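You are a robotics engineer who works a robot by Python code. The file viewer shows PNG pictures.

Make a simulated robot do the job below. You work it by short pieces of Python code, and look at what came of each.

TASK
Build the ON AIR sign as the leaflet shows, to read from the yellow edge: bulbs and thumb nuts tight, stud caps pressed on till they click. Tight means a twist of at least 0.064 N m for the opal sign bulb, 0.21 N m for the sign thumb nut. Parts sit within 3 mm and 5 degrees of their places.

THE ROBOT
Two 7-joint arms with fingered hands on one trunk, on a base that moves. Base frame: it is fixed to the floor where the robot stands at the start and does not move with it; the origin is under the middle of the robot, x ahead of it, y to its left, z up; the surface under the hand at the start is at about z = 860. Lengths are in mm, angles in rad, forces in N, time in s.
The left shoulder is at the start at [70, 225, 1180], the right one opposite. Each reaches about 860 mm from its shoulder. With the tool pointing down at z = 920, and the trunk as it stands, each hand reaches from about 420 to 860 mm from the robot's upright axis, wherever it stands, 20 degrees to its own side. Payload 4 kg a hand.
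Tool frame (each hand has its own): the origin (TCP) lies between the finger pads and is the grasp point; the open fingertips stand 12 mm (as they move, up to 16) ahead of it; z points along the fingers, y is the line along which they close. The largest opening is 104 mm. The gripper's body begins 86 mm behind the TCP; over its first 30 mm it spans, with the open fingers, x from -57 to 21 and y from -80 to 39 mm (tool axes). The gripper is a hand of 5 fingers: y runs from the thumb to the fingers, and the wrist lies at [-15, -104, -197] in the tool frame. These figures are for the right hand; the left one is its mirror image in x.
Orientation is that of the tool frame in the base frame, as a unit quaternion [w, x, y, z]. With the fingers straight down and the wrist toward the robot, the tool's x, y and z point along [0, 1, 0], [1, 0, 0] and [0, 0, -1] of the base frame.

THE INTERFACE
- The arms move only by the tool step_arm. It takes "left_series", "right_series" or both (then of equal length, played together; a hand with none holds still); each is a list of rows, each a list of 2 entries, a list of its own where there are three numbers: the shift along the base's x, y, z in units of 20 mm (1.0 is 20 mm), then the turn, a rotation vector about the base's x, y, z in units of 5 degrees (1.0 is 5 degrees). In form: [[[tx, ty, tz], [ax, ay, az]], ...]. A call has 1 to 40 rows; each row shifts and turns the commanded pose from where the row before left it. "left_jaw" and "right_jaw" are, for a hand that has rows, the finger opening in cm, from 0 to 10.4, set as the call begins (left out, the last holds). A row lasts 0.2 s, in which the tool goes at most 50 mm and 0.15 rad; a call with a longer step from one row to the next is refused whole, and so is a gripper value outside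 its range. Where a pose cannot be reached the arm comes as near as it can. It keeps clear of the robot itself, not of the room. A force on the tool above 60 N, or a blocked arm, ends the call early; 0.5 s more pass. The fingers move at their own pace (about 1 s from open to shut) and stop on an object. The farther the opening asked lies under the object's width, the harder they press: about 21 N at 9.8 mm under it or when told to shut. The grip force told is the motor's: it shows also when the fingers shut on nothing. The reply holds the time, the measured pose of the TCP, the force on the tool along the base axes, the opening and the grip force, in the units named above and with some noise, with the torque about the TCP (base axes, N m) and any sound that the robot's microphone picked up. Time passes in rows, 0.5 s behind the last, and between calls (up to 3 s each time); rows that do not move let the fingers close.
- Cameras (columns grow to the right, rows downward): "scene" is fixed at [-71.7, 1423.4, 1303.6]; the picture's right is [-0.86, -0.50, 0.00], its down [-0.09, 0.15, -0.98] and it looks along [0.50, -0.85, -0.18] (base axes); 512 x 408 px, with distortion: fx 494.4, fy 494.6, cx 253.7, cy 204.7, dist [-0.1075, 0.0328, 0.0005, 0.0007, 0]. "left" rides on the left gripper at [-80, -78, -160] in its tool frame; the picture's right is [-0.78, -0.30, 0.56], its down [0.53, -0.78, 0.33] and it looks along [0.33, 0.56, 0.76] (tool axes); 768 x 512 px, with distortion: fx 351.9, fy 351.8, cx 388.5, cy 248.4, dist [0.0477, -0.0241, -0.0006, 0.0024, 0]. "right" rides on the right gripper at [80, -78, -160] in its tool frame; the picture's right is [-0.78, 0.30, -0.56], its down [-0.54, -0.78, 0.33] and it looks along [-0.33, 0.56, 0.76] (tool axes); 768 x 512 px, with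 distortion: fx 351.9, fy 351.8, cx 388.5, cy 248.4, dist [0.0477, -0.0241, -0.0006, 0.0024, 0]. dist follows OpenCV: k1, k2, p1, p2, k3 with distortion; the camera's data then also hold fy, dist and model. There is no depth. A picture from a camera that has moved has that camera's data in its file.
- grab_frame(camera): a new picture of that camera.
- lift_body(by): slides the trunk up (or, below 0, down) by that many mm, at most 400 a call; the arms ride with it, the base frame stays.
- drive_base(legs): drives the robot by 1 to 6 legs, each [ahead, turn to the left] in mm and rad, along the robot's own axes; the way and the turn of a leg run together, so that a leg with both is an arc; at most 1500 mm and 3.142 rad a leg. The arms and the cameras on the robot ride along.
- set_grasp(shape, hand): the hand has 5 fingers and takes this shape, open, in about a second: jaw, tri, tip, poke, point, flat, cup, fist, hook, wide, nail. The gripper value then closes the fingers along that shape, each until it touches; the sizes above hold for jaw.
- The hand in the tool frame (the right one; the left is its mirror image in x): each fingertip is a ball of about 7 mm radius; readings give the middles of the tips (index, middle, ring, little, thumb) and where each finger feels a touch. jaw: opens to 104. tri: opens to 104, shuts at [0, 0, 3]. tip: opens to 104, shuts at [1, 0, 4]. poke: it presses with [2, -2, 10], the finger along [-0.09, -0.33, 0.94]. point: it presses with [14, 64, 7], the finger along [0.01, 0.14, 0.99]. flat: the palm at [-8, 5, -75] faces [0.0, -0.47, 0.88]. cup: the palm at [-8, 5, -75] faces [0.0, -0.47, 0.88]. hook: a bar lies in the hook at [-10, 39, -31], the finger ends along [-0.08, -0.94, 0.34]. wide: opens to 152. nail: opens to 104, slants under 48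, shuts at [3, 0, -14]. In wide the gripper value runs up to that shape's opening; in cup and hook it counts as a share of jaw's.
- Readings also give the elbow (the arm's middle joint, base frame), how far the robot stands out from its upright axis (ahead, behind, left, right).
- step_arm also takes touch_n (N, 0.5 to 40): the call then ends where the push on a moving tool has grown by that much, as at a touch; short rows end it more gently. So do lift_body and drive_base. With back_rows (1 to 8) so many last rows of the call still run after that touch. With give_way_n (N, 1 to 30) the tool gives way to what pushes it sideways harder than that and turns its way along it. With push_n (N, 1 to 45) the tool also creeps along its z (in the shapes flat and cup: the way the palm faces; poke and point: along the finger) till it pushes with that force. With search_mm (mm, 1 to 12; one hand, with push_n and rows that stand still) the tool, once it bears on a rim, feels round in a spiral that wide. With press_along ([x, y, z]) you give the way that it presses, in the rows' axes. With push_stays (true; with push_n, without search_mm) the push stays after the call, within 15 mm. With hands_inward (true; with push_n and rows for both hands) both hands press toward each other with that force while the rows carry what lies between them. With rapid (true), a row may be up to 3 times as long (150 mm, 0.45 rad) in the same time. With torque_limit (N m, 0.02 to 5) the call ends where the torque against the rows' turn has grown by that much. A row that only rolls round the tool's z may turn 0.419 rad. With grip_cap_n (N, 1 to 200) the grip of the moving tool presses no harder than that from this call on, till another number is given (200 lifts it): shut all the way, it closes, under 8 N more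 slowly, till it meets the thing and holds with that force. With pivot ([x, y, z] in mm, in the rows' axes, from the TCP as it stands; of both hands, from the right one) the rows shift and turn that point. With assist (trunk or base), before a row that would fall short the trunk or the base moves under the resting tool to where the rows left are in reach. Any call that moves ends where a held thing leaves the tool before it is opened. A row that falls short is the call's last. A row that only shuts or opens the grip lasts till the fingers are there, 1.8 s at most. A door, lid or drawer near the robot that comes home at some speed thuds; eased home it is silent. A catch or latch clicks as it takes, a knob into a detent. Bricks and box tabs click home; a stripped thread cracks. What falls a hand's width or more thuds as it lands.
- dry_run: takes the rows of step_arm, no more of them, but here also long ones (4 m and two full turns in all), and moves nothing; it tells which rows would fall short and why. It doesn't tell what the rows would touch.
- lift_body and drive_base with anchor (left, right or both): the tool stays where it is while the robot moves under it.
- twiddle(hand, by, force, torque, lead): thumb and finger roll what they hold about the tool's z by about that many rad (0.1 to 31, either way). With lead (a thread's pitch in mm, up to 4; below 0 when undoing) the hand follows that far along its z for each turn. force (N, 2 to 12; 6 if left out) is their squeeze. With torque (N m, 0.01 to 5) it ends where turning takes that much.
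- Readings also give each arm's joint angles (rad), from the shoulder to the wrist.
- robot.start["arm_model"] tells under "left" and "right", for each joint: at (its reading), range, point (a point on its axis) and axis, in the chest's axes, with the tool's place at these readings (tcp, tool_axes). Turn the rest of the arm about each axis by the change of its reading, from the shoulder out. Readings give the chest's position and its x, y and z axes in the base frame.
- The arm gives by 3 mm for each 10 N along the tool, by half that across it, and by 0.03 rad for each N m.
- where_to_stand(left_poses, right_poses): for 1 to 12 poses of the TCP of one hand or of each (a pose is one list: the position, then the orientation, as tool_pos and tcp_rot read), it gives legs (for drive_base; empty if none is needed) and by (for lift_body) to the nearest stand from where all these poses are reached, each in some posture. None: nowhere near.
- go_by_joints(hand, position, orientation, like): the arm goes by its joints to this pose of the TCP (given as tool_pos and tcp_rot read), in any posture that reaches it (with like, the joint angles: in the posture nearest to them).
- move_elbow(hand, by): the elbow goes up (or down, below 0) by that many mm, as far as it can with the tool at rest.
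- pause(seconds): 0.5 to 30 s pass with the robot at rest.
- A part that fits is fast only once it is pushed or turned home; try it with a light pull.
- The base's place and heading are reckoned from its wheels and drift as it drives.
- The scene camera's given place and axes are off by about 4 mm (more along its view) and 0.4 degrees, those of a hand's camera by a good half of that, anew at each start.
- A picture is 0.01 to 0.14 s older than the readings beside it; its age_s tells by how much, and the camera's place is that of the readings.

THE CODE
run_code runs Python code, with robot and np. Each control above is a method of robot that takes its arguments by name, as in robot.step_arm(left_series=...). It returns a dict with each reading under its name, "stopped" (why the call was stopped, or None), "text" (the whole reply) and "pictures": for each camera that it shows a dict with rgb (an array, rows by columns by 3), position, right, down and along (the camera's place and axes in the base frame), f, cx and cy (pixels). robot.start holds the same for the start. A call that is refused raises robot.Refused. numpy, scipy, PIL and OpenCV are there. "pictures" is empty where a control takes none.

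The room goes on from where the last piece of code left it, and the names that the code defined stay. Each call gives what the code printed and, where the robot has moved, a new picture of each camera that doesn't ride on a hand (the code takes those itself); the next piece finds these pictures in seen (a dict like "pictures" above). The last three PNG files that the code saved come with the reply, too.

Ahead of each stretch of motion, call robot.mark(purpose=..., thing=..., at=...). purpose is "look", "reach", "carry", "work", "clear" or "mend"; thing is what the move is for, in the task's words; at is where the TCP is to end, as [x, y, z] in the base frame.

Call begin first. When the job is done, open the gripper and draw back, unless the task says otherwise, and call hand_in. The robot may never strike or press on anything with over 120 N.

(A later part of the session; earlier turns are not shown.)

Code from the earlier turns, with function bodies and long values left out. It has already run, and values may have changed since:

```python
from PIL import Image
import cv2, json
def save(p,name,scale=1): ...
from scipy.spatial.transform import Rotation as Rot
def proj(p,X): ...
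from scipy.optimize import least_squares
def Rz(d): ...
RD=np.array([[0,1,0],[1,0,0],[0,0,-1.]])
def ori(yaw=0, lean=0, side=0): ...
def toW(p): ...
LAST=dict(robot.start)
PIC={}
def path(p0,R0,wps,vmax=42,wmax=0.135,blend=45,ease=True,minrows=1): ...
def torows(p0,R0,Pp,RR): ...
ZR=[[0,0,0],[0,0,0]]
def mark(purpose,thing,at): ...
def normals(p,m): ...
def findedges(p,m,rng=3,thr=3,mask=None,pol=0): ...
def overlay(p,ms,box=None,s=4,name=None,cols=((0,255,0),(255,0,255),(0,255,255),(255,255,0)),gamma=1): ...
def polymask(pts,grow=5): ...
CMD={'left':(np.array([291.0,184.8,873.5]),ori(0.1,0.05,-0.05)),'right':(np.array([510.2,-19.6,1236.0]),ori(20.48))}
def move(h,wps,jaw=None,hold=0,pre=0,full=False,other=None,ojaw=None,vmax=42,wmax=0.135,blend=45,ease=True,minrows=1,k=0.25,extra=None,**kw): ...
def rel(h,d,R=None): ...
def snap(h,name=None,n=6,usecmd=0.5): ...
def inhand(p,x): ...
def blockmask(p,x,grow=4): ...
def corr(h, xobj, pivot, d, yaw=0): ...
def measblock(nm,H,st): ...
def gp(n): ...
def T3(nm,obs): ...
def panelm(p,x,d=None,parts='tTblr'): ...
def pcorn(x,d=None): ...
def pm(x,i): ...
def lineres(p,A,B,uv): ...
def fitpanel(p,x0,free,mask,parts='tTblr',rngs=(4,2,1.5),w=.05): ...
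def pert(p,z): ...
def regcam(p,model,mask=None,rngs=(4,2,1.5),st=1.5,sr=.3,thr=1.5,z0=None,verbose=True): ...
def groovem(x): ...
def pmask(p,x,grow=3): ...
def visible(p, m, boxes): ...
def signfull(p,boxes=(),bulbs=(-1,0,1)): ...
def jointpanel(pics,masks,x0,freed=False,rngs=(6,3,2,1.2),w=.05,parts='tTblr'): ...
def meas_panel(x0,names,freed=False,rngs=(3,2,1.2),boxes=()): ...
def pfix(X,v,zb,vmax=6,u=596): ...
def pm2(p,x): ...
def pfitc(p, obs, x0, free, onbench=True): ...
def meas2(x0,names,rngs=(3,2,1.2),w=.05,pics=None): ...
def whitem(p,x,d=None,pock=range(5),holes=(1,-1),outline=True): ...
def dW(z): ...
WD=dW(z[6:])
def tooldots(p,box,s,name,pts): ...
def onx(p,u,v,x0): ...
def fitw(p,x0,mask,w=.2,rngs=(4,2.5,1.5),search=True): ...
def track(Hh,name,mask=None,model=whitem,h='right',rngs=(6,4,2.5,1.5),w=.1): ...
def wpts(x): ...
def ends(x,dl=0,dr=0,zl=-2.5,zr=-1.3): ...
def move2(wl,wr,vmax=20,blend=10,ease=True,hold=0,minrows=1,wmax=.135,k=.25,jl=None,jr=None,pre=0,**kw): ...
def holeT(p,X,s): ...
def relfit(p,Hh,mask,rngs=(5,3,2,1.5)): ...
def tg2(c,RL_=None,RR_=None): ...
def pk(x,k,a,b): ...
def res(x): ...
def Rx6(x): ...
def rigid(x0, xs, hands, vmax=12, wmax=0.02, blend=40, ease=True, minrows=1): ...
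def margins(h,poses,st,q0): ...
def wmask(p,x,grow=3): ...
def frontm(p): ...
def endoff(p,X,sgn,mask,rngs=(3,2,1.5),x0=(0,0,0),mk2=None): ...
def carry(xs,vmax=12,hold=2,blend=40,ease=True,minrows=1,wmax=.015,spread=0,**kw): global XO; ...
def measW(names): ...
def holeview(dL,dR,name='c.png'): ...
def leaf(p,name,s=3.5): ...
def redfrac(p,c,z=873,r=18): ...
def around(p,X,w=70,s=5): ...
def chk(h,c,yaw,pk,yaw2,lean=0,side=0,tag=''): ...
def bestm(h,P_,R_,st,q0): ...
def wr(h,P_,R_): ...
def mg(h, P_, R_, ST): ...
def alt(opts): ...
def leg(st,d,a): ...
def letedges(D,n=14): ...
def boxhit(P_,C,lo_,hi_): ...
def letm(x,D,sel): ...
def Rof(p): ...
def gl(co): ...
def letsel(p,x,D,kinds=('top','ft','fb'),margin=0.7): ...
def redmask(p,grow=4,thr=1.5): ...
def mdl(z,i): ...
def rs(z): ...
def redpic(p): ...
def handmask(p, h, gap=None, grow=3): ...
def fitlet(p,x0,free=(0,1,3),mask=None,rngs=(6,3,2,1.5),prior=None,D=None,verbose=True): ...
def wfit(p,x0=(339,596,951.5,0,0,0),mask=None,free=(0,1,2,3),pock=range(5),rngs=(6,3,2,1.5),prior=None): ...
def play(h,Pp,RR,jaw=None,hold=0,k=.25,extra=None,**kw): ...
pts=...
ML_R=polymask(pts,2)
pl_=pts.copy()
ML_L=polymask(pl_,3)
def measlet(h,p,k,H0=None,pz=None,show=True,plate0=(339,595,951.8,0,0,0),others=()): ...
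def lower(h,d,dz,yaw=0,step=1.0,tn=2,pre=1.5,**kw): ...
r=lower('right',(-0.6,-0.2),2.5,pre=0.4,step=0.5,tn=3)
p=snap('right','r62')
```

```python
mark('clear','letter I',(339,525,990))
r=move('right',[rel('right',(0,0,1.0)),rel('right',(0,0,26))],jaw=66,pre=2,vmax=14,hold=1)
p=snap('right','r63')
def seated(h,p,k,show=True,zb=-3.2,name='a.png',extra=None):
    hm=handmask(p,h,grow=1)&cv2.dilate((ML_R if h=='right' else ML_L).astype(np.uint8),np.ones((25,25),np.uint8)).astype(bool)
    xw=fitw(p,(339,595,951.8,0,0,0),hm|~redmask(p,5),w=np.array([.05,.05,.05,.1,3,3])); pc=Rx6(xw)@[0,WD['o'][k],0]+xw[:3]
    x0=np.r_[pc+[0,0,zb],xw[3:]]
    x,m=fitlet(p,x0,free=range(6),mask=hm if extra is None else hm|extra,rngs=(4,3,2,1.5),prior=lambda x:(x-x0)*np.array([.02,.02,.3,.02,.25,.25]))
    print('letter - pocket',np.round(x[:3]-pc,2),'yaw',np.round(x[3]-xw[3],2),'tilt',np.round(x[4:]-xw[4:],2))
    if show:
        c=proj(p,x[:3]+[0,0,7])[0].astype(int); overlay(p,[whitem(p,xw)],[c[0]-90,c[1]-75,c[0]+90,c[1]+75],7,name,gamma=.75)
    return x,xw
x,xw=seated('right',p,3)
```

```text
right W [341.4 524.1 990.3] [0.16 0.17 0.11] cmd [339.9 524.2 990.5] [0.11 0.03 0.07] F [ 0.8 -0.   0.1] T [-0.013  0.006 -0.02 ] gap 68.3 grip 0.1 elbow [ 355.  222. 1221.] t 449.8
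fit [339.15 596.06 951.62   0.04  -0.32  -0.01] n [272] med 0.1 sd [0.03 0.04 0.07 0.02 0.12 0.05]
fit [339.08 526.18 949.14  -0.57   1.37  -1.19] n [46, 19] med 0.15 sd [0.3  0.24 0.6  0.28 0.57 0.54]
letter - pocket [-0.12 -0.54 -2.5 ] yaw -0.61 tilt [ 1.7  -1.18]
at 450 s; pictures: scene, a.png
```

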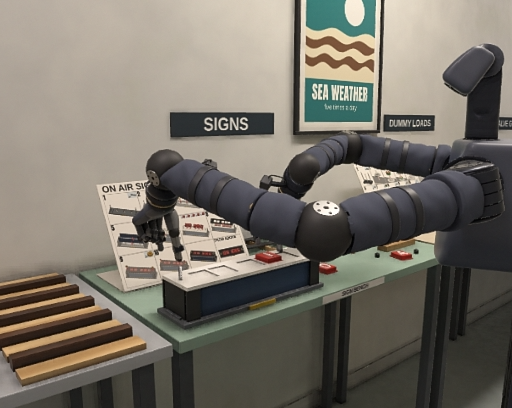

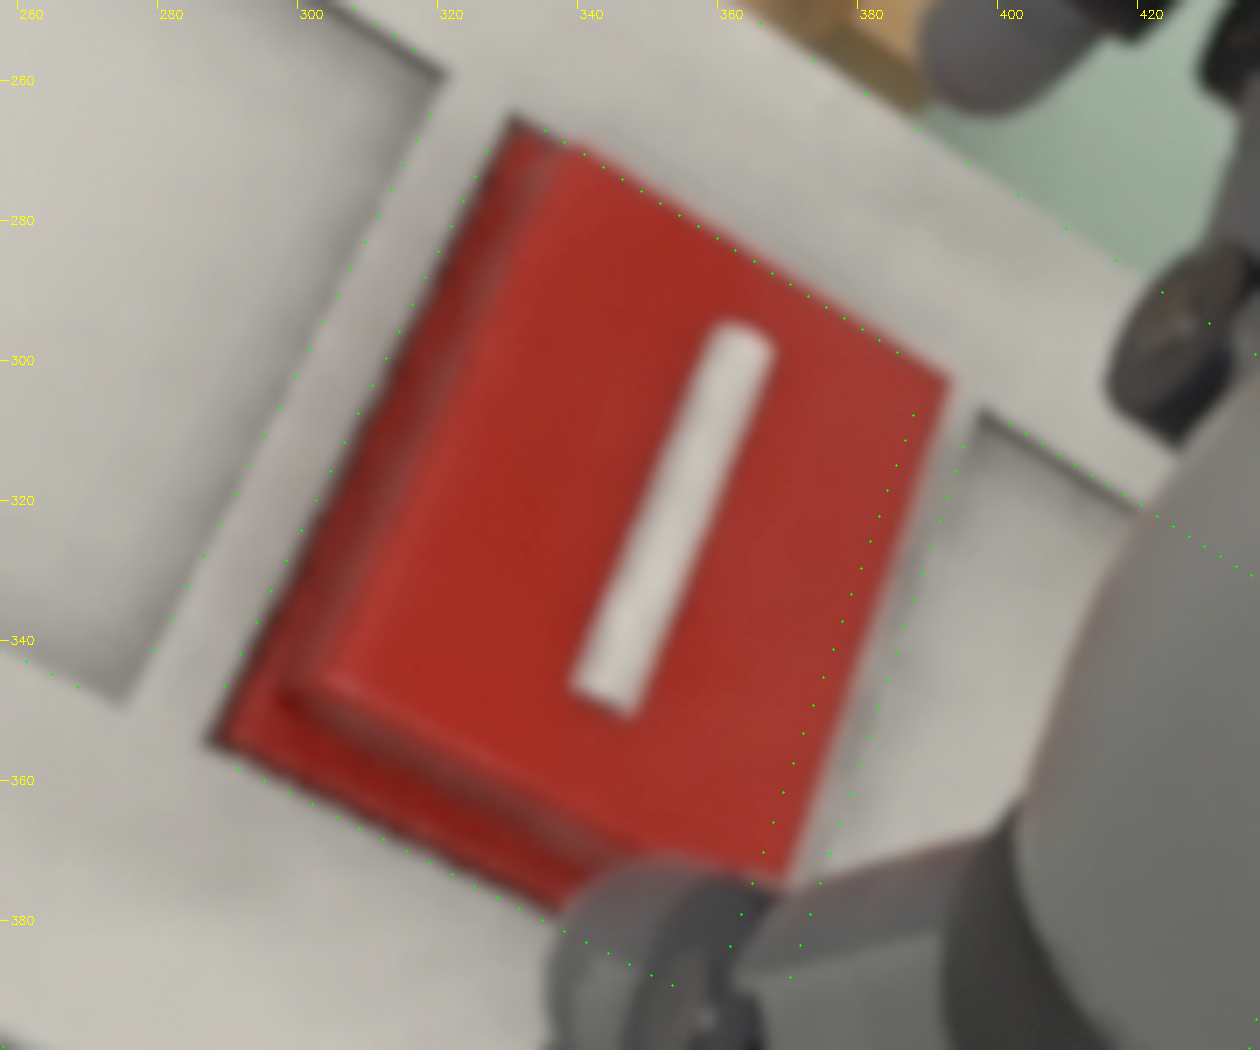

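```python
def dry2(wl,wr,tag='',n=12):
    a={}
    for h,w in (('left',wl),('right',wr)):
        Pp,RR=path(*CMD[h],w,vmax=1e3,wmax=10,blend=0,ease=False,minrows=n) if False else path(*CMD[h],w,minrows=38)
        a[h+'_series']=torows(*CMD[h],Pp,RR)
    m=max(len(v) for v in a.values())
    for k in a: a[k]=a[k]+[ZR]*(m-len(a[k]))
    r=robot.dry_run(**a); print(tag,m,r['text'].split('\n')[0][:400])
p=PIC['r0']; xR,m=fitlet(p,[526,-103,860.8,-105,0,0]); xN,m2=fitlet(p,[624,-91,860.8,-17,0,0]); overlay(p,[m,m2],name='a.png')
p=PIC['l1']; xO,m=fitlet(p,[379,270,860.8,0,0,0]); overlay(p,[m],name='b.png')
wR=[((350,500,1012),None),((430,300,1012),ori(-30)),((515,-40,975),ori(-90)),((527,-103,935),ori(-105))]
wL=[((345,640,1030),ori(0,0,-6)),((372,370,1020),ori(0)),((379,285,985),ori(0)),((379,270,935),ori(0))]
dry2(wL,wR); dry2(wL+[((379,270,872),None)],wR+[((527,-103,872),None)])
```

```text
fit [ 529.75 -105.71  860.8  -105.57    0.      0.  ] n [70, 28] med 0.24 sd [0.13 0.2  0.42]
fit [626.93 -97.95 860.8  -18.58   0.     0.  ] n [54, 28] med 0.37 sd [0.2  0.27 0.76]
fit [379.24 268.81 860.8    0.5    0.     0.  ] n [58, 28] med 0.31 sd [0.12 0.15 0.43]
 38 every row is in reach
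 38 every row is in reach
at 450 s; pictures: scene, a.png, b.png
```

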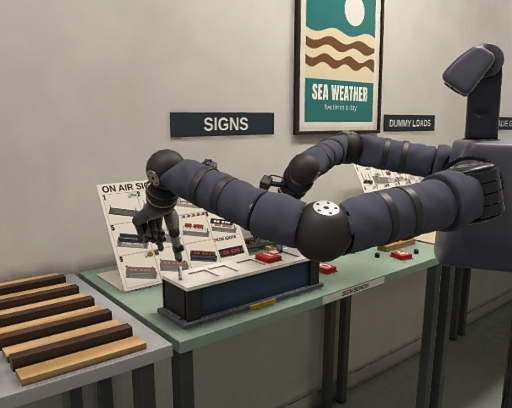

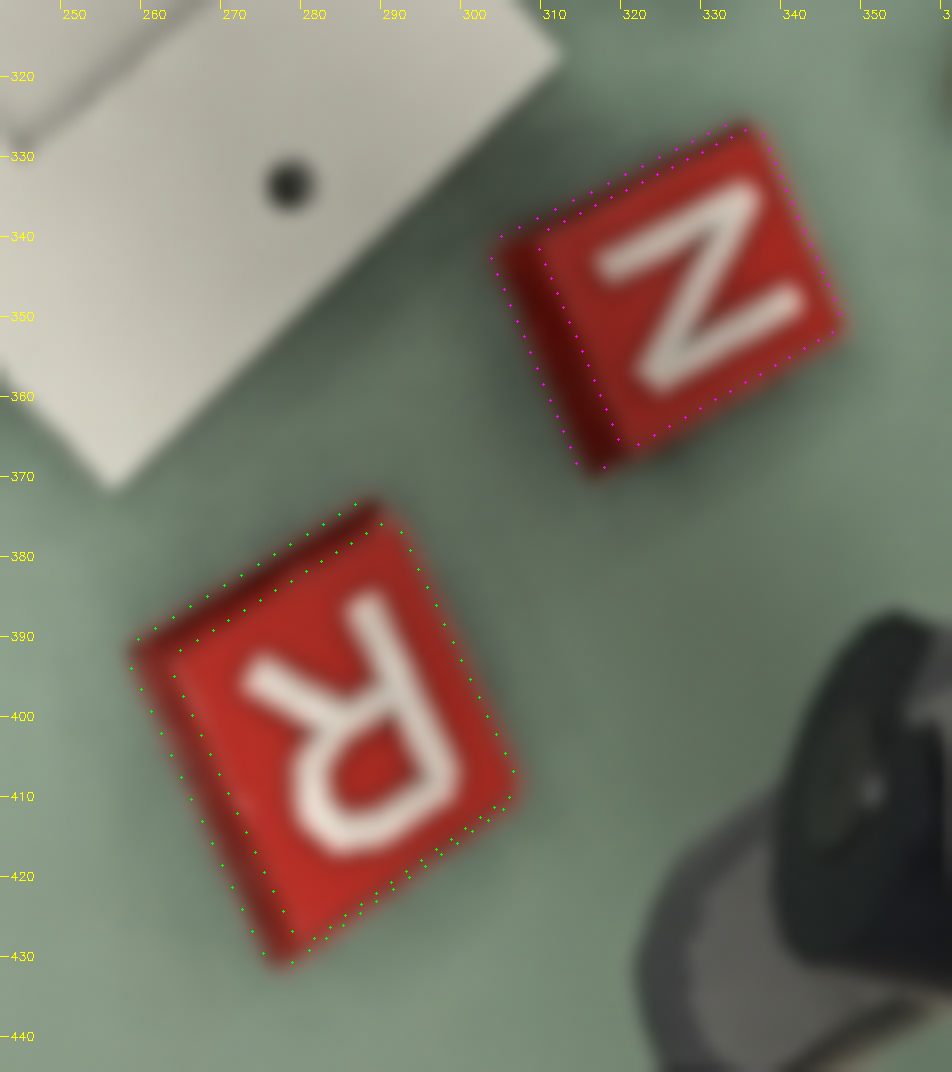

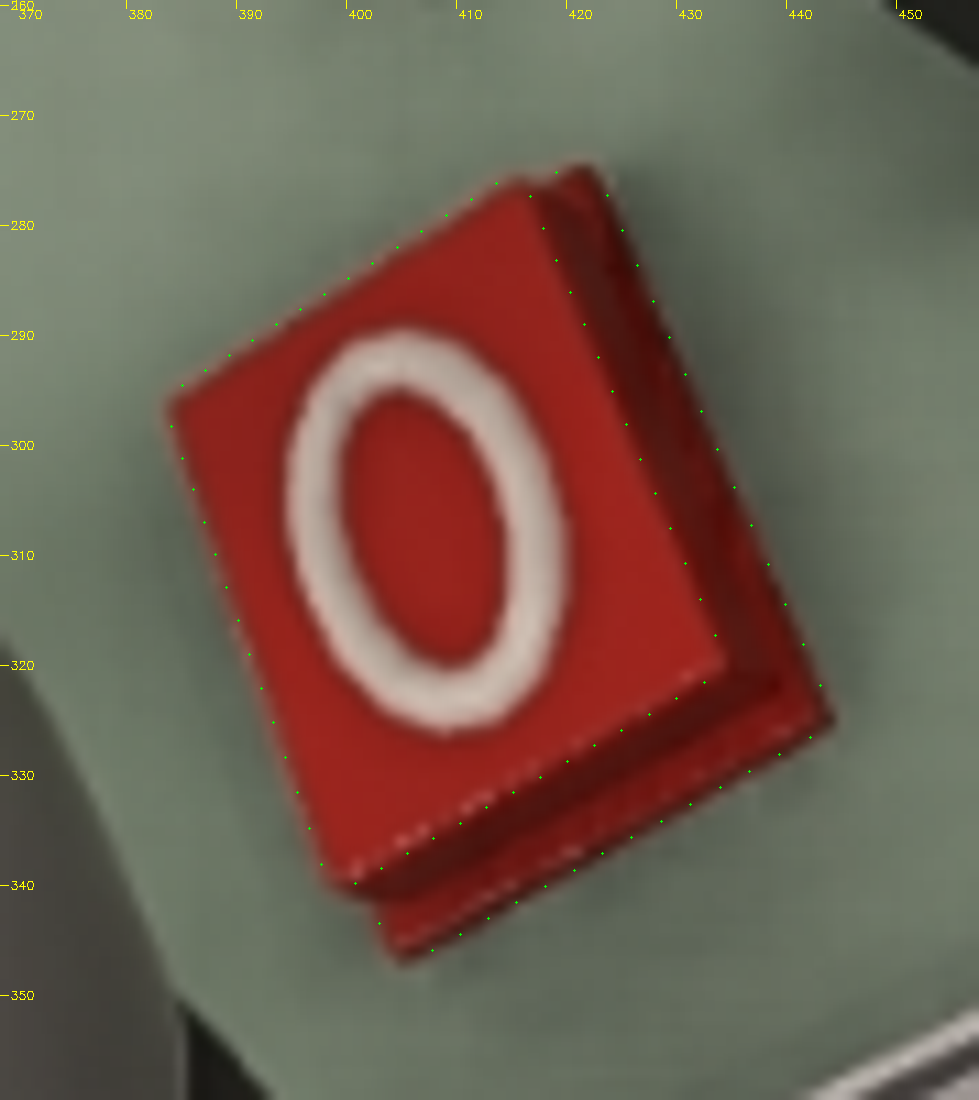

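```python
wR=[((350,505,1014),None),((430,300,1012),ori(-30)),((517,-45,970),ori(-92)),((530,-105,920),ori(-105.5))]
wL=[((345,640,1030),ori(0,0,-6)),((372,370,1020),ori(0)),((380,280,975),ori(0)),((380,268.5,920),ori(0.5))]
mark('reach','letters R and O',(530,-105,920))
r=move('right',wR,other=wL,vmax=42,blend=30,hold=2)
pr=snap('right','r64');pl=snap('left','l36'); save(pr,'a.png',2); save(pl,'b.png',2)
print(LAST['right_joint angles'],LAST['left_joint angles'])
```

```text
(far from the command: [-2.6 -2.2  1.8] [-0.08 -0.25 -0.19] )
right W [ 531.6 -106.8  921.1] [-105.53    0.13   -0.11] cmd [ 530.2 -105.4  920.1] [-105.51    0.03   -0.03] F [ 0.6 -0.1  0.8] T [ 0.013 -0.006  0.   ] gap 68.3 grip 0.1 elbow [ 309. -189. 1198.] t 454.3
left W [377.  266.3 922.4] [ 0.31  0.25 -0.08] cmd [377.4 266.3 921.8] [ 0.31  0.25 -0.08] F [ 0.3 -0.3 -0.7] T [-0.009 -0.004 -0.02 ] gap 66.0 grip 0.0 elbow [ 160.  565. 1090.] t 454.3
[1.962, 1.318, -2.215, 1.614, -1.822, 1.857, -0.56] [1.323, -0.014, -1.515, 1.756, 0.719, -1.47, 1.267]
at 454 s; pictures: scene, a.png, b.png
```

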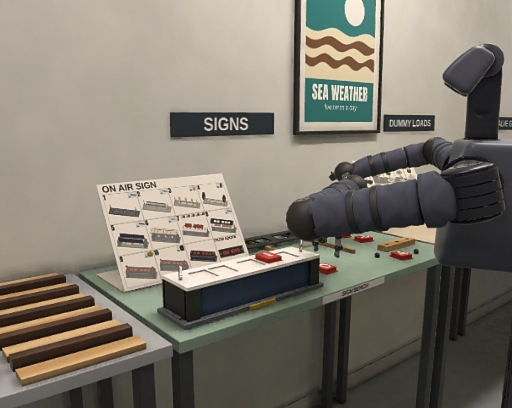

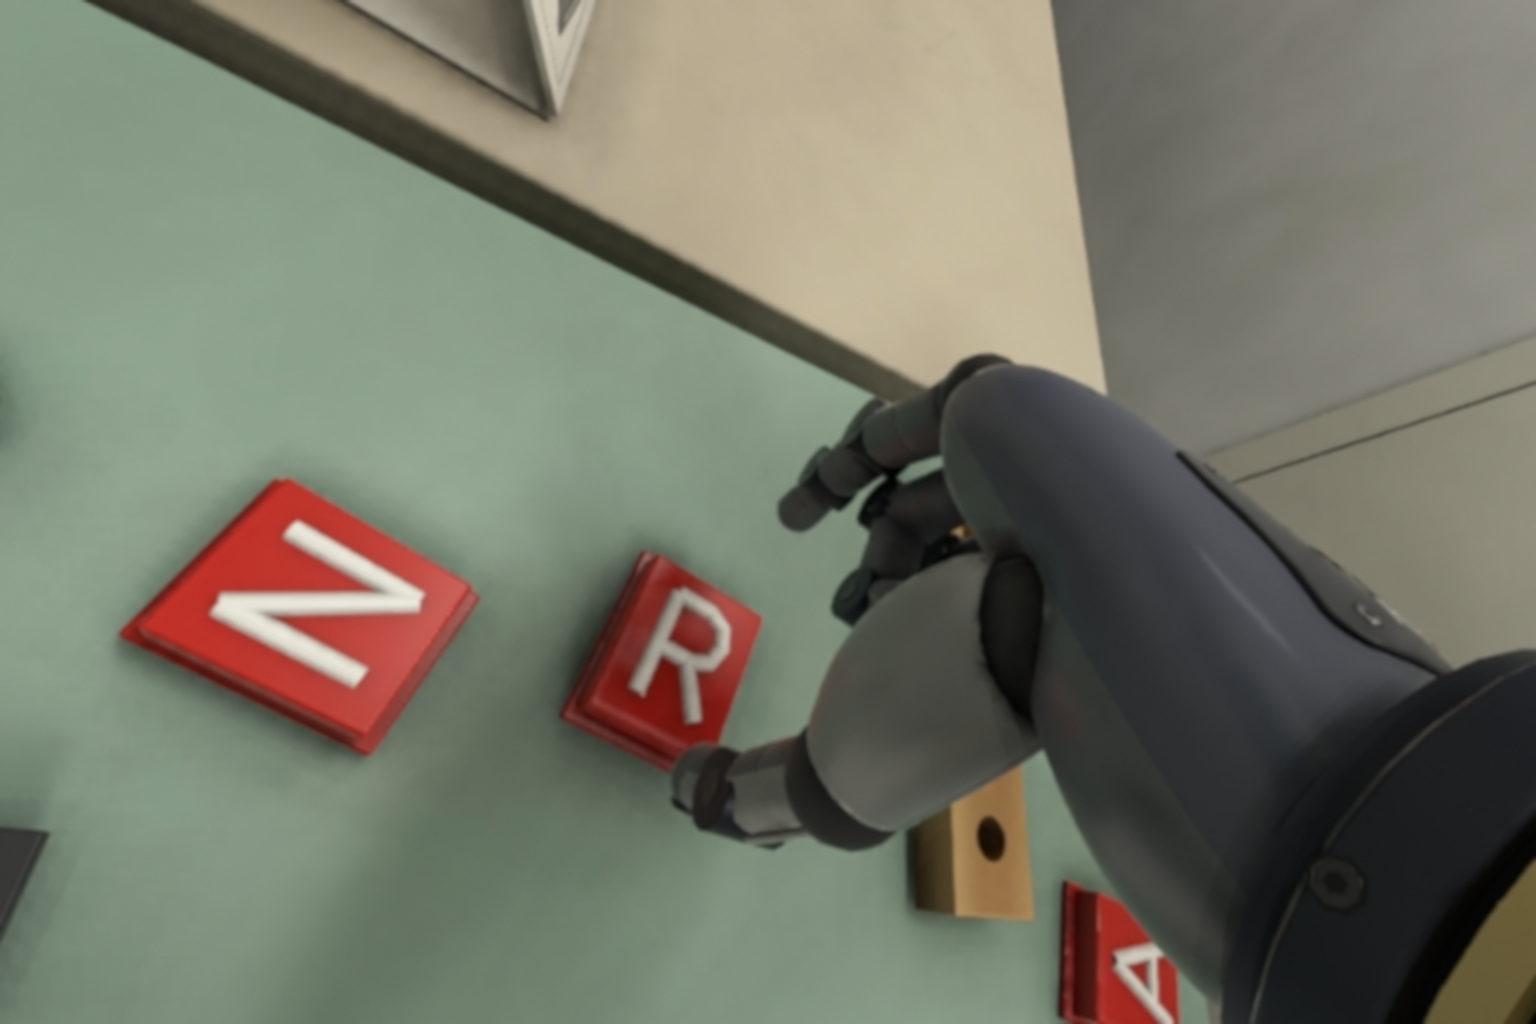

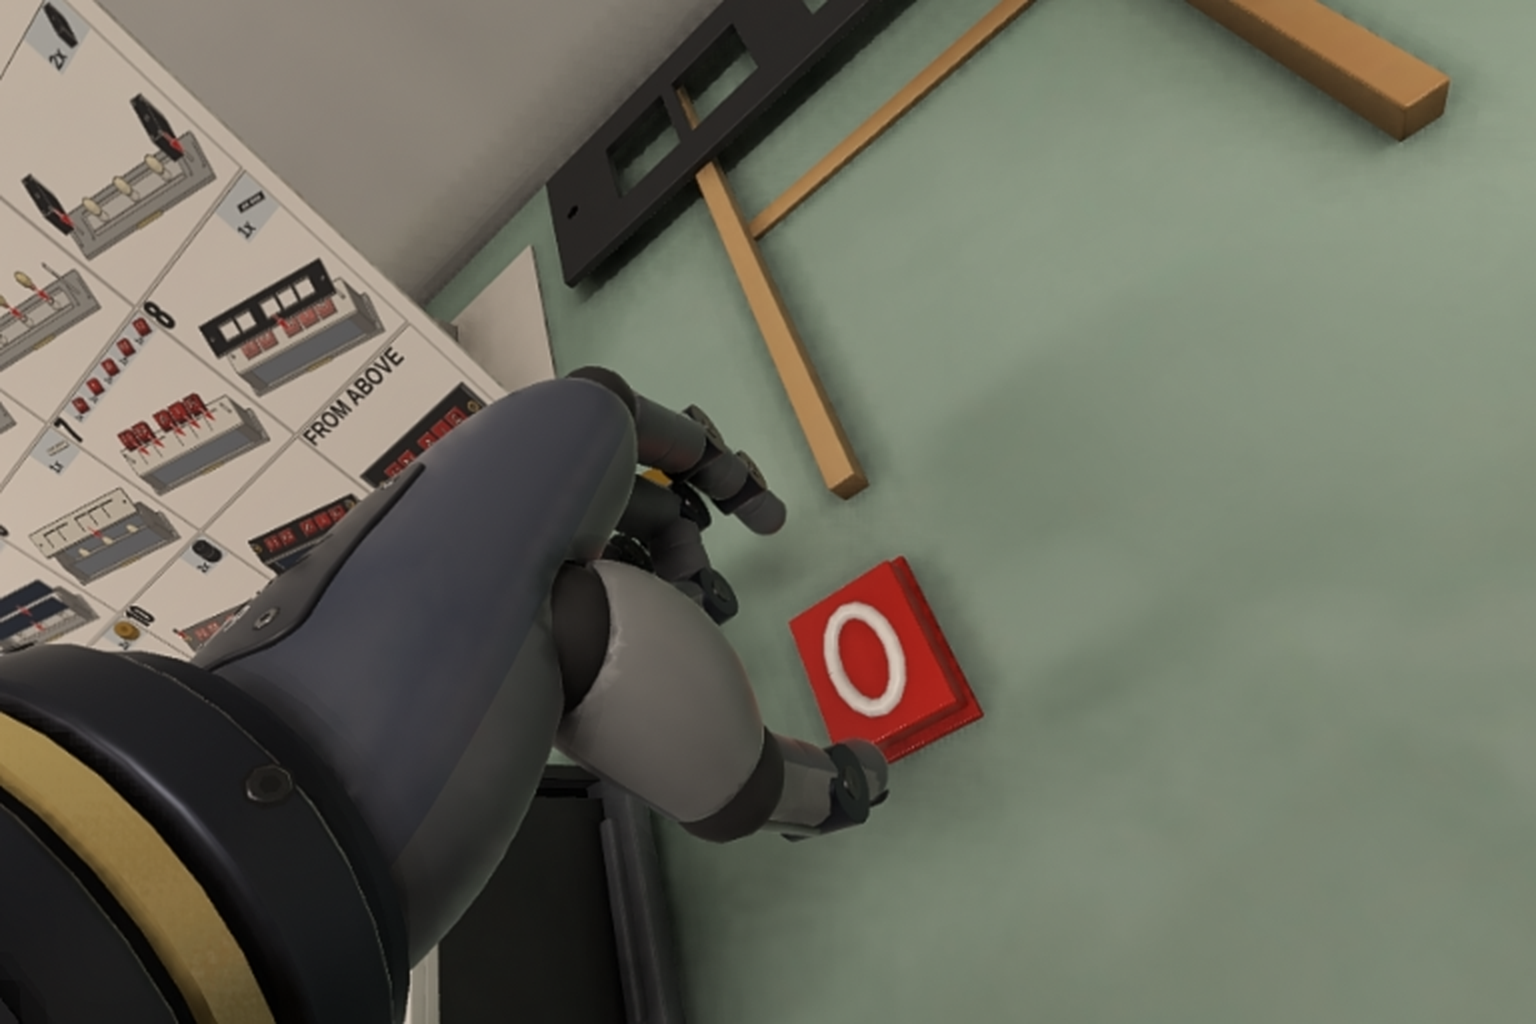

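```python
hmR=handmask(pr,'right'); hmL=handmask(pl,'left')
xR,m=fitlet(pr,xR,mask=hmR); xR2,_=fitlet(pr,xR,free=(0,1,2,3),mask=hmR); inhand(pr,xR); inhand(pr,xR2)
xN,m2=fitlet(pr,xN,mask=hmR,rngs=(9,4,2,1.5)); xN2,_=fitlet(pr,xN,free=(0,1,2,3),mask=hmR)
overlay(pr,[m,m2],name='a.png')
xO,m=fitlet(pl,xO,mask=hmL); xO2,_=fitlet(pl,xO,free=(0,1,2,3),mask=hmL); inhand(pl,xO); inhand(pl,xO2); overlay(pl,[m],name='b.png')
```

```text
fit [1060.17 -252.68  860.8  -103.28    0.      0.  ] n [0, 0] med nan sd [0. 0. 0.]
fit [1060.17 -252.68  860.8  -103.28    0.      0.  ] n [0, 0] med nan sd [0. 0. 0. 0.]
  in tool [548.43  -1.14  59.3 ] rel. angles [2.25 0.12 0.11]
  in tool [548.43  -1.14  59.3 ] rel. angles [2.25 0.12 0.11]
fit [629.72 -98.24 860.8  -18.12   0.     0.  ] n [66, 14] med 0.51 sd [0.09 0.05 0.17]
fit [ 729.35  -30.72 1925.23  -18.16    0.      0.  ] n [0, 0] med nan sd [0. 0. 0. 0.]
fit [166.85 676.67 860.8   68.5    0.     0.  ] n [0, 0] med nan sd [0. 0. 0.]
fit [166.85 676.67 860.8   68.5    0.     0.  ] n [0, 0] med nan sd [0. 0. 0. 0.]
  in tool [ 411.62 -208.23   60.14] rel. angles [68.18  0.02  0.26]
  in tool [ 411.62 -208.23   60.14] rel. angles [68.18  0.02  0.26]
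Traceback (most recent call last):
  File "code179", line 5, in <module>
    xO,m=fitlet(pl,xO,mask=hmL); xO2,_=fitlet(pl,xO,free=(0,1,2,3),mask=hmL); inhand(pl,xO); inhand(pl,xO2); overlay(pl,[m],name='b.png')
                                                                                                             ~~~~~~~^^^^^^^^^^^^^^^^^^^^^
  File "code15", line 63, in overlay
    box=[int(max(0,uv[:,0].min()-15)),int(max(0,uv[:,1].min()-15)),int(min(W_,uv[:,0].max()+15)),int(min(H,uv[:,1].max()+15))]
                   ~~~~~~~~~~~^^
ValueError: zero-size array to reduction operation minimum which has no identity
at 454 s; pictures: a.png
```

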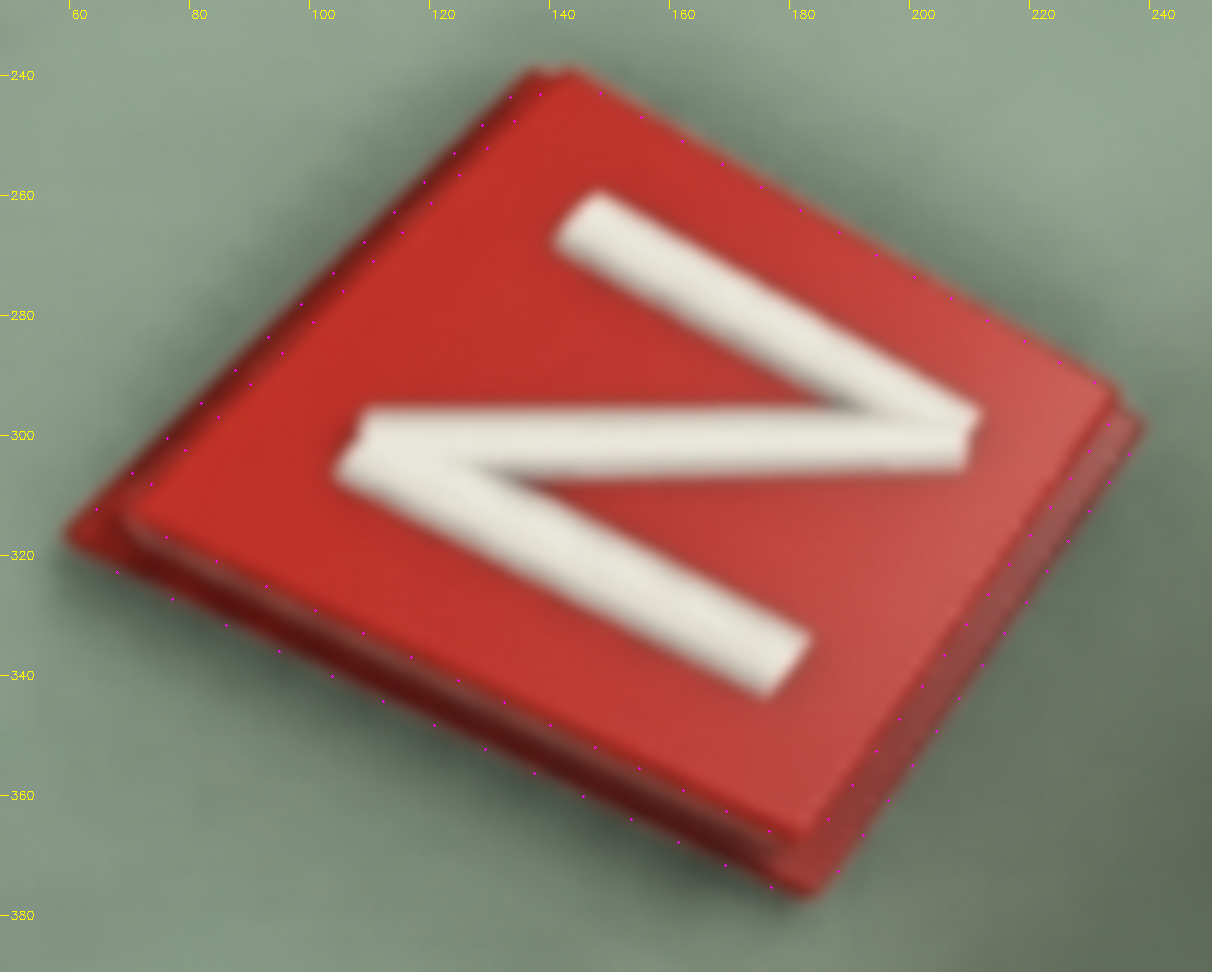

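```python
def fit(model,x0,pics,free=None,rngs=(5,3,2,1.5),thr=3,masks=None,verbose=True,prior=None):
    x=np.array(x0,float); free=list(range(len(x))) if free is None else list(free)
    for rng in rngs:
        E=[findedges(p,model(x,i),rng,thr,None if masks is None else masks[i]) for i,p in enumerate(pics)]
        def res(z):
            xx=x.copy();xx[free]+=z;o=[]
            for i,p in enumerate(pics):
                uv,n=normals(p,model(xx,i));e,ok=E[i];o.append(np.nan_to_num(((uv-e)*n).sum(1)[ok],nan=300.))
            if prior is not None:o.append(prior(xx))
            return np.concatenate(o)
        s=least_squares(res,np.zeros(len(free)),loss='cauchy',f_scale=max(.35,rng/5),diff_step=None); x[free]+=s.x
    if verbose:
        J=s.jac; sd=np.sqrt(np.diag(np.linalg.pinv(J.T@J)))*0.5
        print('fit',np.round(x,2),'n',[int(e[1].sum()) for e in E],'med',np.round(np.median(np.abs(s.fun)),2),'sd',np.round(sd,2))
    return x
xR,m=fitlet(pr,[530,-105.7,860.6,-105.5,0,0],mask=hmR); xR2,_=fitlet(pr,xR,free=(0,1,2,3),mask=hmR); inhand(pr,xR); inhand(pr,xR2)
xN,m2=fitlet(pr,[629.7,-98,860.6,-18,0,0],mask=hmR); xN2,_=fitlet(pr,xN,free=(0,1,2,3),mask=hmR)
overlay(pr,[m,m2],name='a.png')
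xO,m=fitlet(pl,[379.2,268.8,860.6,0.5,0,0],mask=hmL); xO2,_=fitlet(pl,xO,free=(0,1,2,3),mask=hmL); inhand(pl,xO); inhand(pl,xO2); overlay(pl,[m],name='b.png')
print(np.round(pr['tp'],1),np.round(pl['tp'],1))
```

```text
fit [ 531.92 -105.82  860.6  -105.67    0.      0.  ] n [50, 23] med 0.51 sd [0.11 0.12 0.41]
fit [ 534.47 -104.29  865.7  -105.81    0.      0.  ] n [49, 23] med 0.23 sd [0.24 0.13 0.48 0.28]
  in tool [ 0.14 -1.19 60.52] rel. angles [-0.14  0.13  0.11]
  in tool [ 2.19 -3.34 55.41] rel. angles [-0.28  0.13  0.11]
fit [629.7  -98.24 860.6  -18.12   0.     0.  ] n [65, 14] med 0.49 sd [0.09 0.05 0.18]
fit [629.79 -97.85 865.04 -18.16   0.     0.  ] n [71, 14] med 0.14 sd [0.05 0.06 0.37 0.14]
fit [378.06 270.15 860.6    1.27   0.     0.  ] n [47, 22] med 0.21 sd [0.09 0.09 0.28]
fit [376.59 269.28 863.68   1.33   0.     0.  ] n [48, 21] med 0.15 sd [0.2  0.17 0.54 0.25]
  in tool [ 3.97  0.77 61.83] rel. angles [0.96 0.25 0.08]
  in tool [ 3.1  -0.69 58.75] rel. angles [1.02 0.25 0.08]
[ 531.6 -106.8  921.1] [377.  266.3 922.4]
at 454 s; pictures: a.png, b.png
```

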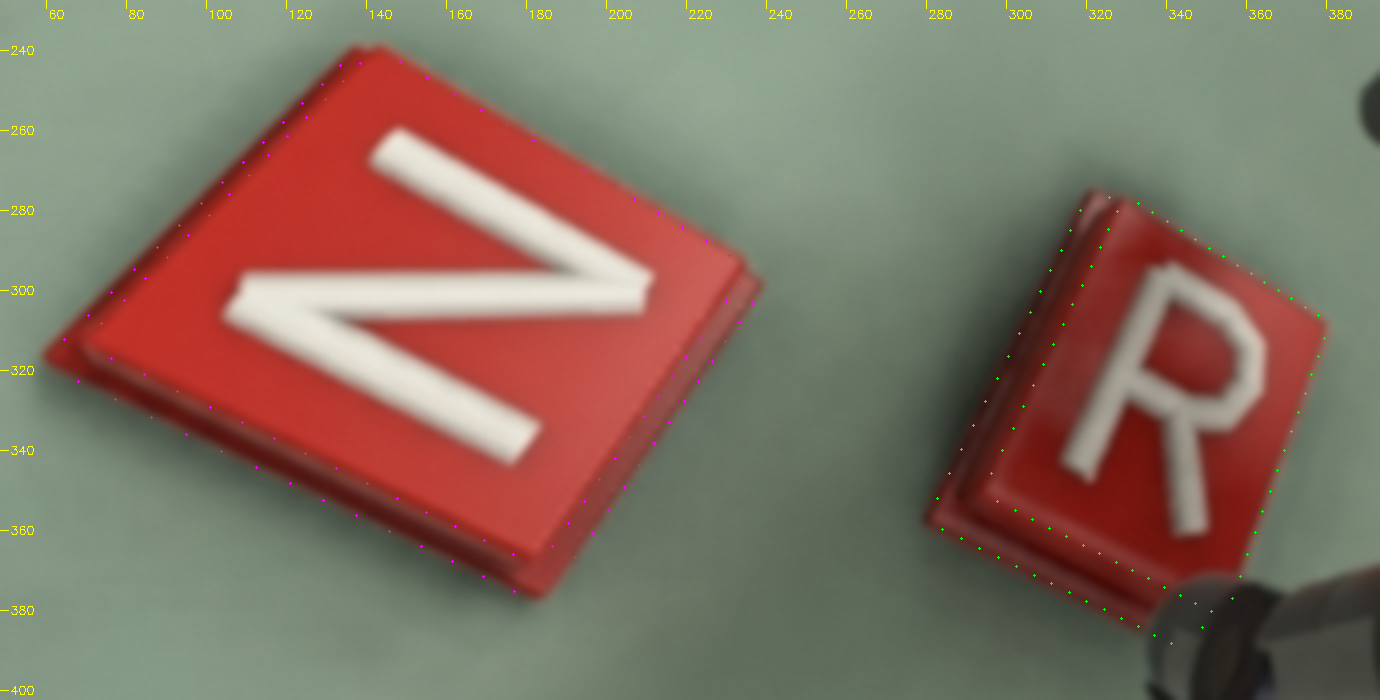

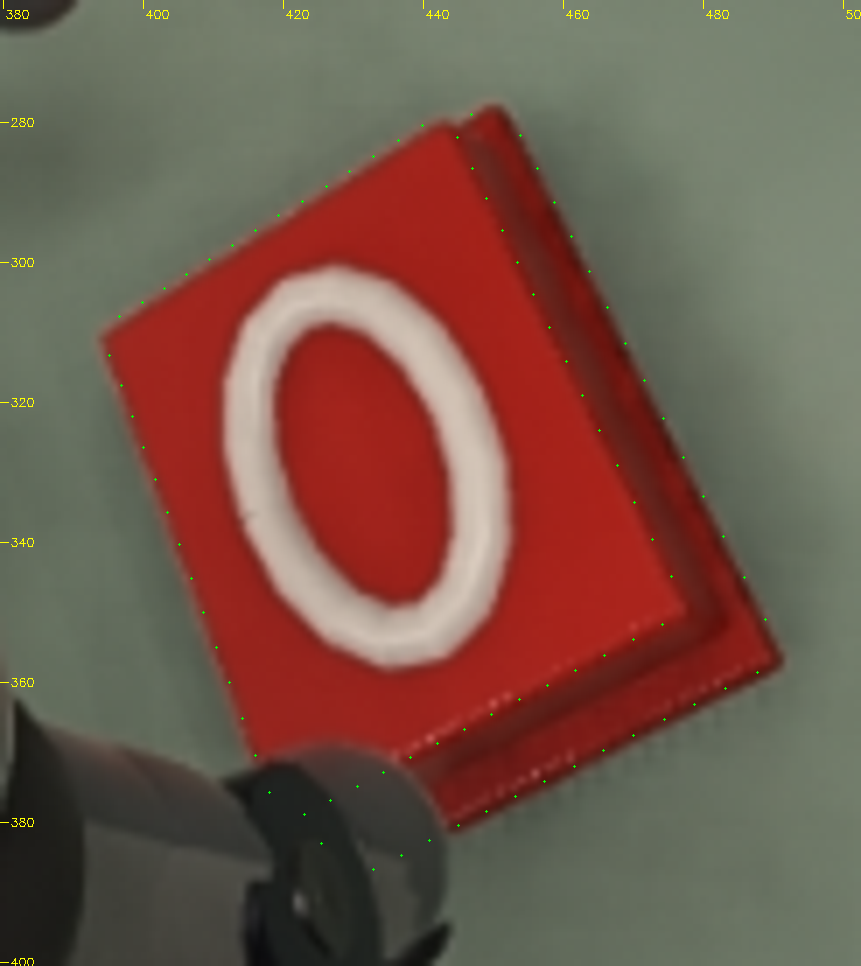

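```python
LD=np.array([52.7,43.9,13.6,60.1,48.0,2.7])
xR2,_=fitlet(pr,xR,free=(0,1,2,3),mask=hmR); xO2,_=fitlet(pl,xO,free=(0,1,2,3),mask=hmL)
def grasp_pose(h,p,x,side=0,zt=14.8):
    R_=ori(x[3],0,side); 
    P_=np.array([x[0],x[1],x[2]+zt-3.6])-R_@np.array([0,-0.7,3.6])
    return P_+(CMD[h][0]-p['tp']),R_
gR=grasp_pose('right',pr,np.r_[xR[:2],860.9,xR[3]]); gL=grasp_pose('left',pl,np.r_[xO[:2],860.9,xO[3]])
print(np.round(gR[0],1),np.round(gL[0],1))
mark('reach','letters R and O',gR[0])
r=move2([(gL[0]+[0,0,22],gL[1]),gL],[(gR[0]+[0,0,22],gR[1]),gR],vmax=16,blend=8,hold=2)
pr=snap('right','r65');pl=snap('left','l37')
hmR=handmask(pr,'right',grow=1)&cv2.dilate(ML_R.astype(np.uint8),np.ones((15,15),np.uint8)).astype(bool); hmL=handmask(pl,'left',grow=1)&cv2.dilate(ML_L.astype(np.uint8),np.ones((15,15),np.uint8)).astype(bool)
xR3,m=fitlet(pr,xR,free=(0,1,2,3),mask=hmR); inhand(pr,xR3); a=overlay(pr,[m],[290,220,470,420],4)
xO3,m=fitlet(pl,xO,free=(0,1,2,3),mask=hmL); inhand(pl,xO3); b=overlay(pl,[m],[310,220,490,420],4); Image.fromarray(np.hstack([b,a])).save('a.png')
```

```text
fit [ 533.41 -104.9   863.27 -105.83    0.      0.  ] n [49, 23] med 0.29 sd [0.27 0.13 0.5  0.3 ]
fit [377.48 270.32 861.21   1.36   0.     0.  ] n [48, 20] med 0.16 sd [0.19 0.18 0.5  0.25]
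[ 530.3 -105.1  874.7] [379.2 270.2 875.1]
left W [381.1 269.8 874. ] [ 1.1   0.17 -0.02] cmd [379.7 270.1 874.6] [ 1.22  0.04 -0.  ] F [-0.2  1.2  0.1] T [-0.021 -0.029  0.02 ] gap 66.0 grip 0.0 elbow [ 158.  566. 1068.] t 455.7
right W [ 531.4 -106.   873.7] [-105.53    0.09   -0.04] cmd [ 530.4 -105.2  874.5] [-105.64    0.02   -0.01] F [-0.6 -0.5  0.3] T [-0.013  0.006  0.02 ] gap 68.3 grip 0.0 elbow [ 320. -180. 1188.] t 455.7
fit [ 533.68 -105.69  862.17 -106.07    0.      0.  ] n [23, 5] med 0.19 sd [0.33 0.3  0.74 0.33]
  in tool [ 2.13 -0.91 11.51] rel. angles [-0.53  0.09  0.04]
fit [378.34 270.47 859.58   1.     0.     0.  ] n [23, 16] med 0.08 sd [0.3  0.31 0.86 0.23]
  in tool [ 0.68 -2.79 14.41] rel. angles [-0.1   0.17  0.02]
at 456 s; pictures: scene, a.png
```

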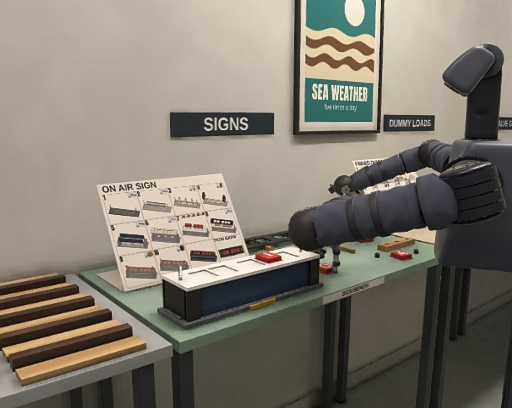

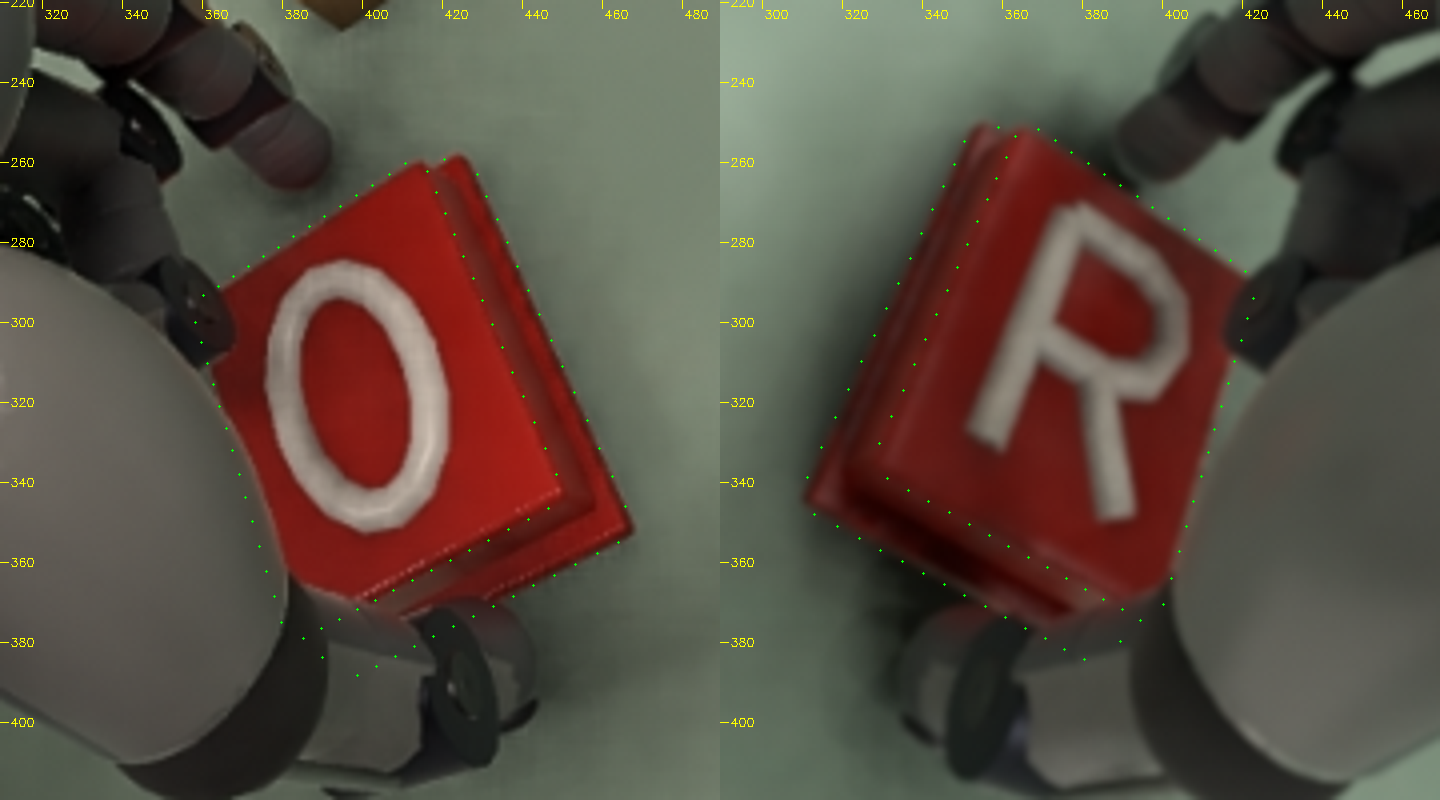

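```python
r=move2([rel('left',(-1.2,0.4,0.2))],[rel('right',(1.2,0,2.0))],ease=False)
r=move2([rel('left',(0,0,0))],[rel('right',(0,0,0))],jl=0,jr=0,grip_cap_n=10,hold=1)
print(LAST['left_fingertips'],LAST['right_fingertips'])
pr=snap('right','r66');pl=snap('left','l38')
xR3,m=fitlet(pr,xR3,free=(0,1,2,3),mask=ML_R); inhand(pr,xR3); a=overlay(pr,[m],[290,220,470,420],4)
xO3,m=fitlet(pl,xO3,free=(0,1,2,3),mask=ML_L); inhand(pl,xO3); b=overlay(pl,[m],[310,220,490,420],4); Image.fromarray(np.hstack([b,a])).save('a.png')
```

```text
left W [379.9 270.  874.8] [ 1.13  0.22 -0.09] cmd [378.7 270.6 874.8] [ 1.2   0.09 -0.02] F [-0.1 -0.6 -0.3] T [0.008 0.035 0.02 ] gap 66.0 grip 0.1 elbow [ 154.  569. 1067.] t 456.3
right W [ 533.4 -104.4  877.2] [-105.53    0.11    0.04] cmd [ 532.  -105.1  876.6] [-105.61    0.05    0.  ] F [-1.  -0.2  0.6] T [-0.034  0.062 -0.03 ] gap 68.3 grip 0.1 elbow [ 321. -181. 1189.] t 456.3
   left_touch: [[0.7, 25.3, 3.7], -, -, -, [-0.2, -26.2, 2.7]]
   right_touch: [[-0.5, 24.3, 4.4], -, -, -, [0.4, -27.6, 3.1]]
left W [380.1 269.7 874.8] [ 1.13  0.21 -0.08] cmd [378.9 270.6 874.8] [ 1.18  0.12 -0.04] F [ 0.7  0.5 -0.4] T [0.019 0.007 0.   ] gap 45.6 grip 9.9 elbow [ 154.  569. 1067.] t 458.2
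right W [ 533.2 -104.8  876.9] [-105.53    0.12    0.03] cmd [ 532.2 -105.1  876.6] [-105.59    0.06    0.01] F [-0.2  0.2  0.2] T [0.015 0.016 0.02 ] gap 45.7 grip 10.2 elbow [ 321. -178. 1190.] t 458.2
[[-0.7, 28.6, 4.4], [9.4, -2.7, -54.3], [24.0, -7.2, -61.8], [35.9, -7.0, -67.9], [-0.7, -32.6, 2.9]] [[-0.2, 28.7, 3.4], [-9.4, -2.5, -54.1], [-24.9, -7.3, -60.4], [-36.2, -7.2, -67.2], [0.0, -33.2, 2.6]]
fit [ 533.52 -102.18  862.43 -106.8     0.      0.  ] n [39, 2] med 0.2 sd [0.24 0.16 0.43 0.33]
  in tool [-0.41 -2.59 14.47] rel. angles [-1.28  0.12 -0.04]
fit [379.58 269.26 859.84   1.15   0.     0.  ] n [35, 19] med 0.1 sd [0.21 0.17 0.43 0.21]
  in tool [-0.46 -0.58 14.93] rel. angles [0.02 0.21 0.08]
at 458 s; pictures: scene, a.png
```

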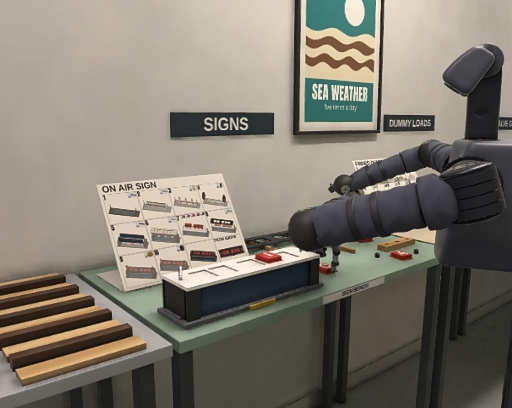

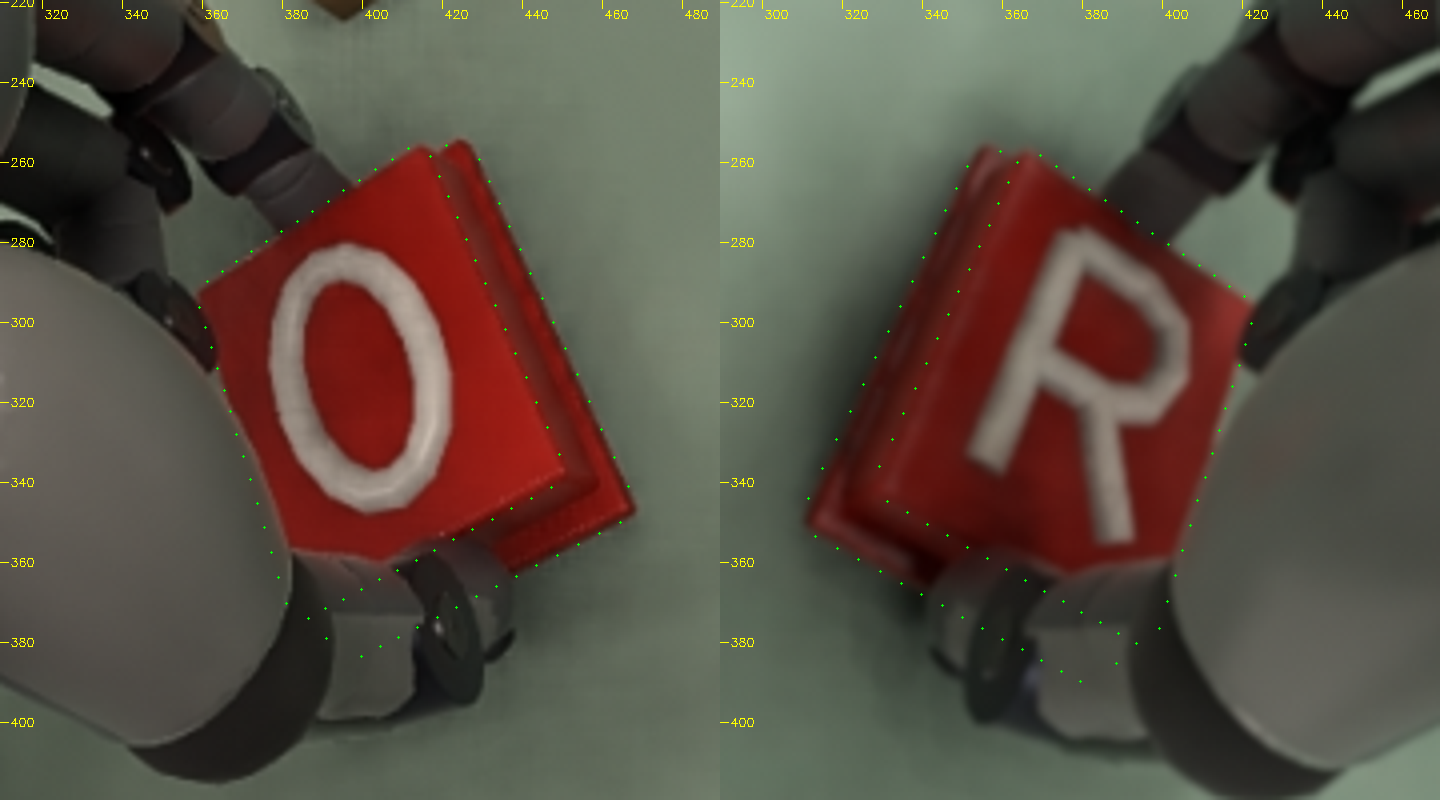

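```python
PL=CMD['left'][0];PR=CMD['right'][0]
wL=[((PL[0],PL[1],945),None),((378,282,1016),ori(0.5)),((343,718,1016),ori(0)),((339.5,722,971),ori(0))]
wR=[((PR[0],PR[1],925),None),((517,-45,985),ori(-92)),((430,280,1016),ori(-30)),((343,468,1016),ori(0.6)),((340.5,470,971),ori(0.6))]
dry2(wL,wR); dry2(wL+[((339.5,722,962),None)],wR+[((340.5,470,962),None)])
```

```text
38 every row is in reach
 38 every row is in reach
at 458 s; pictures: scene
```

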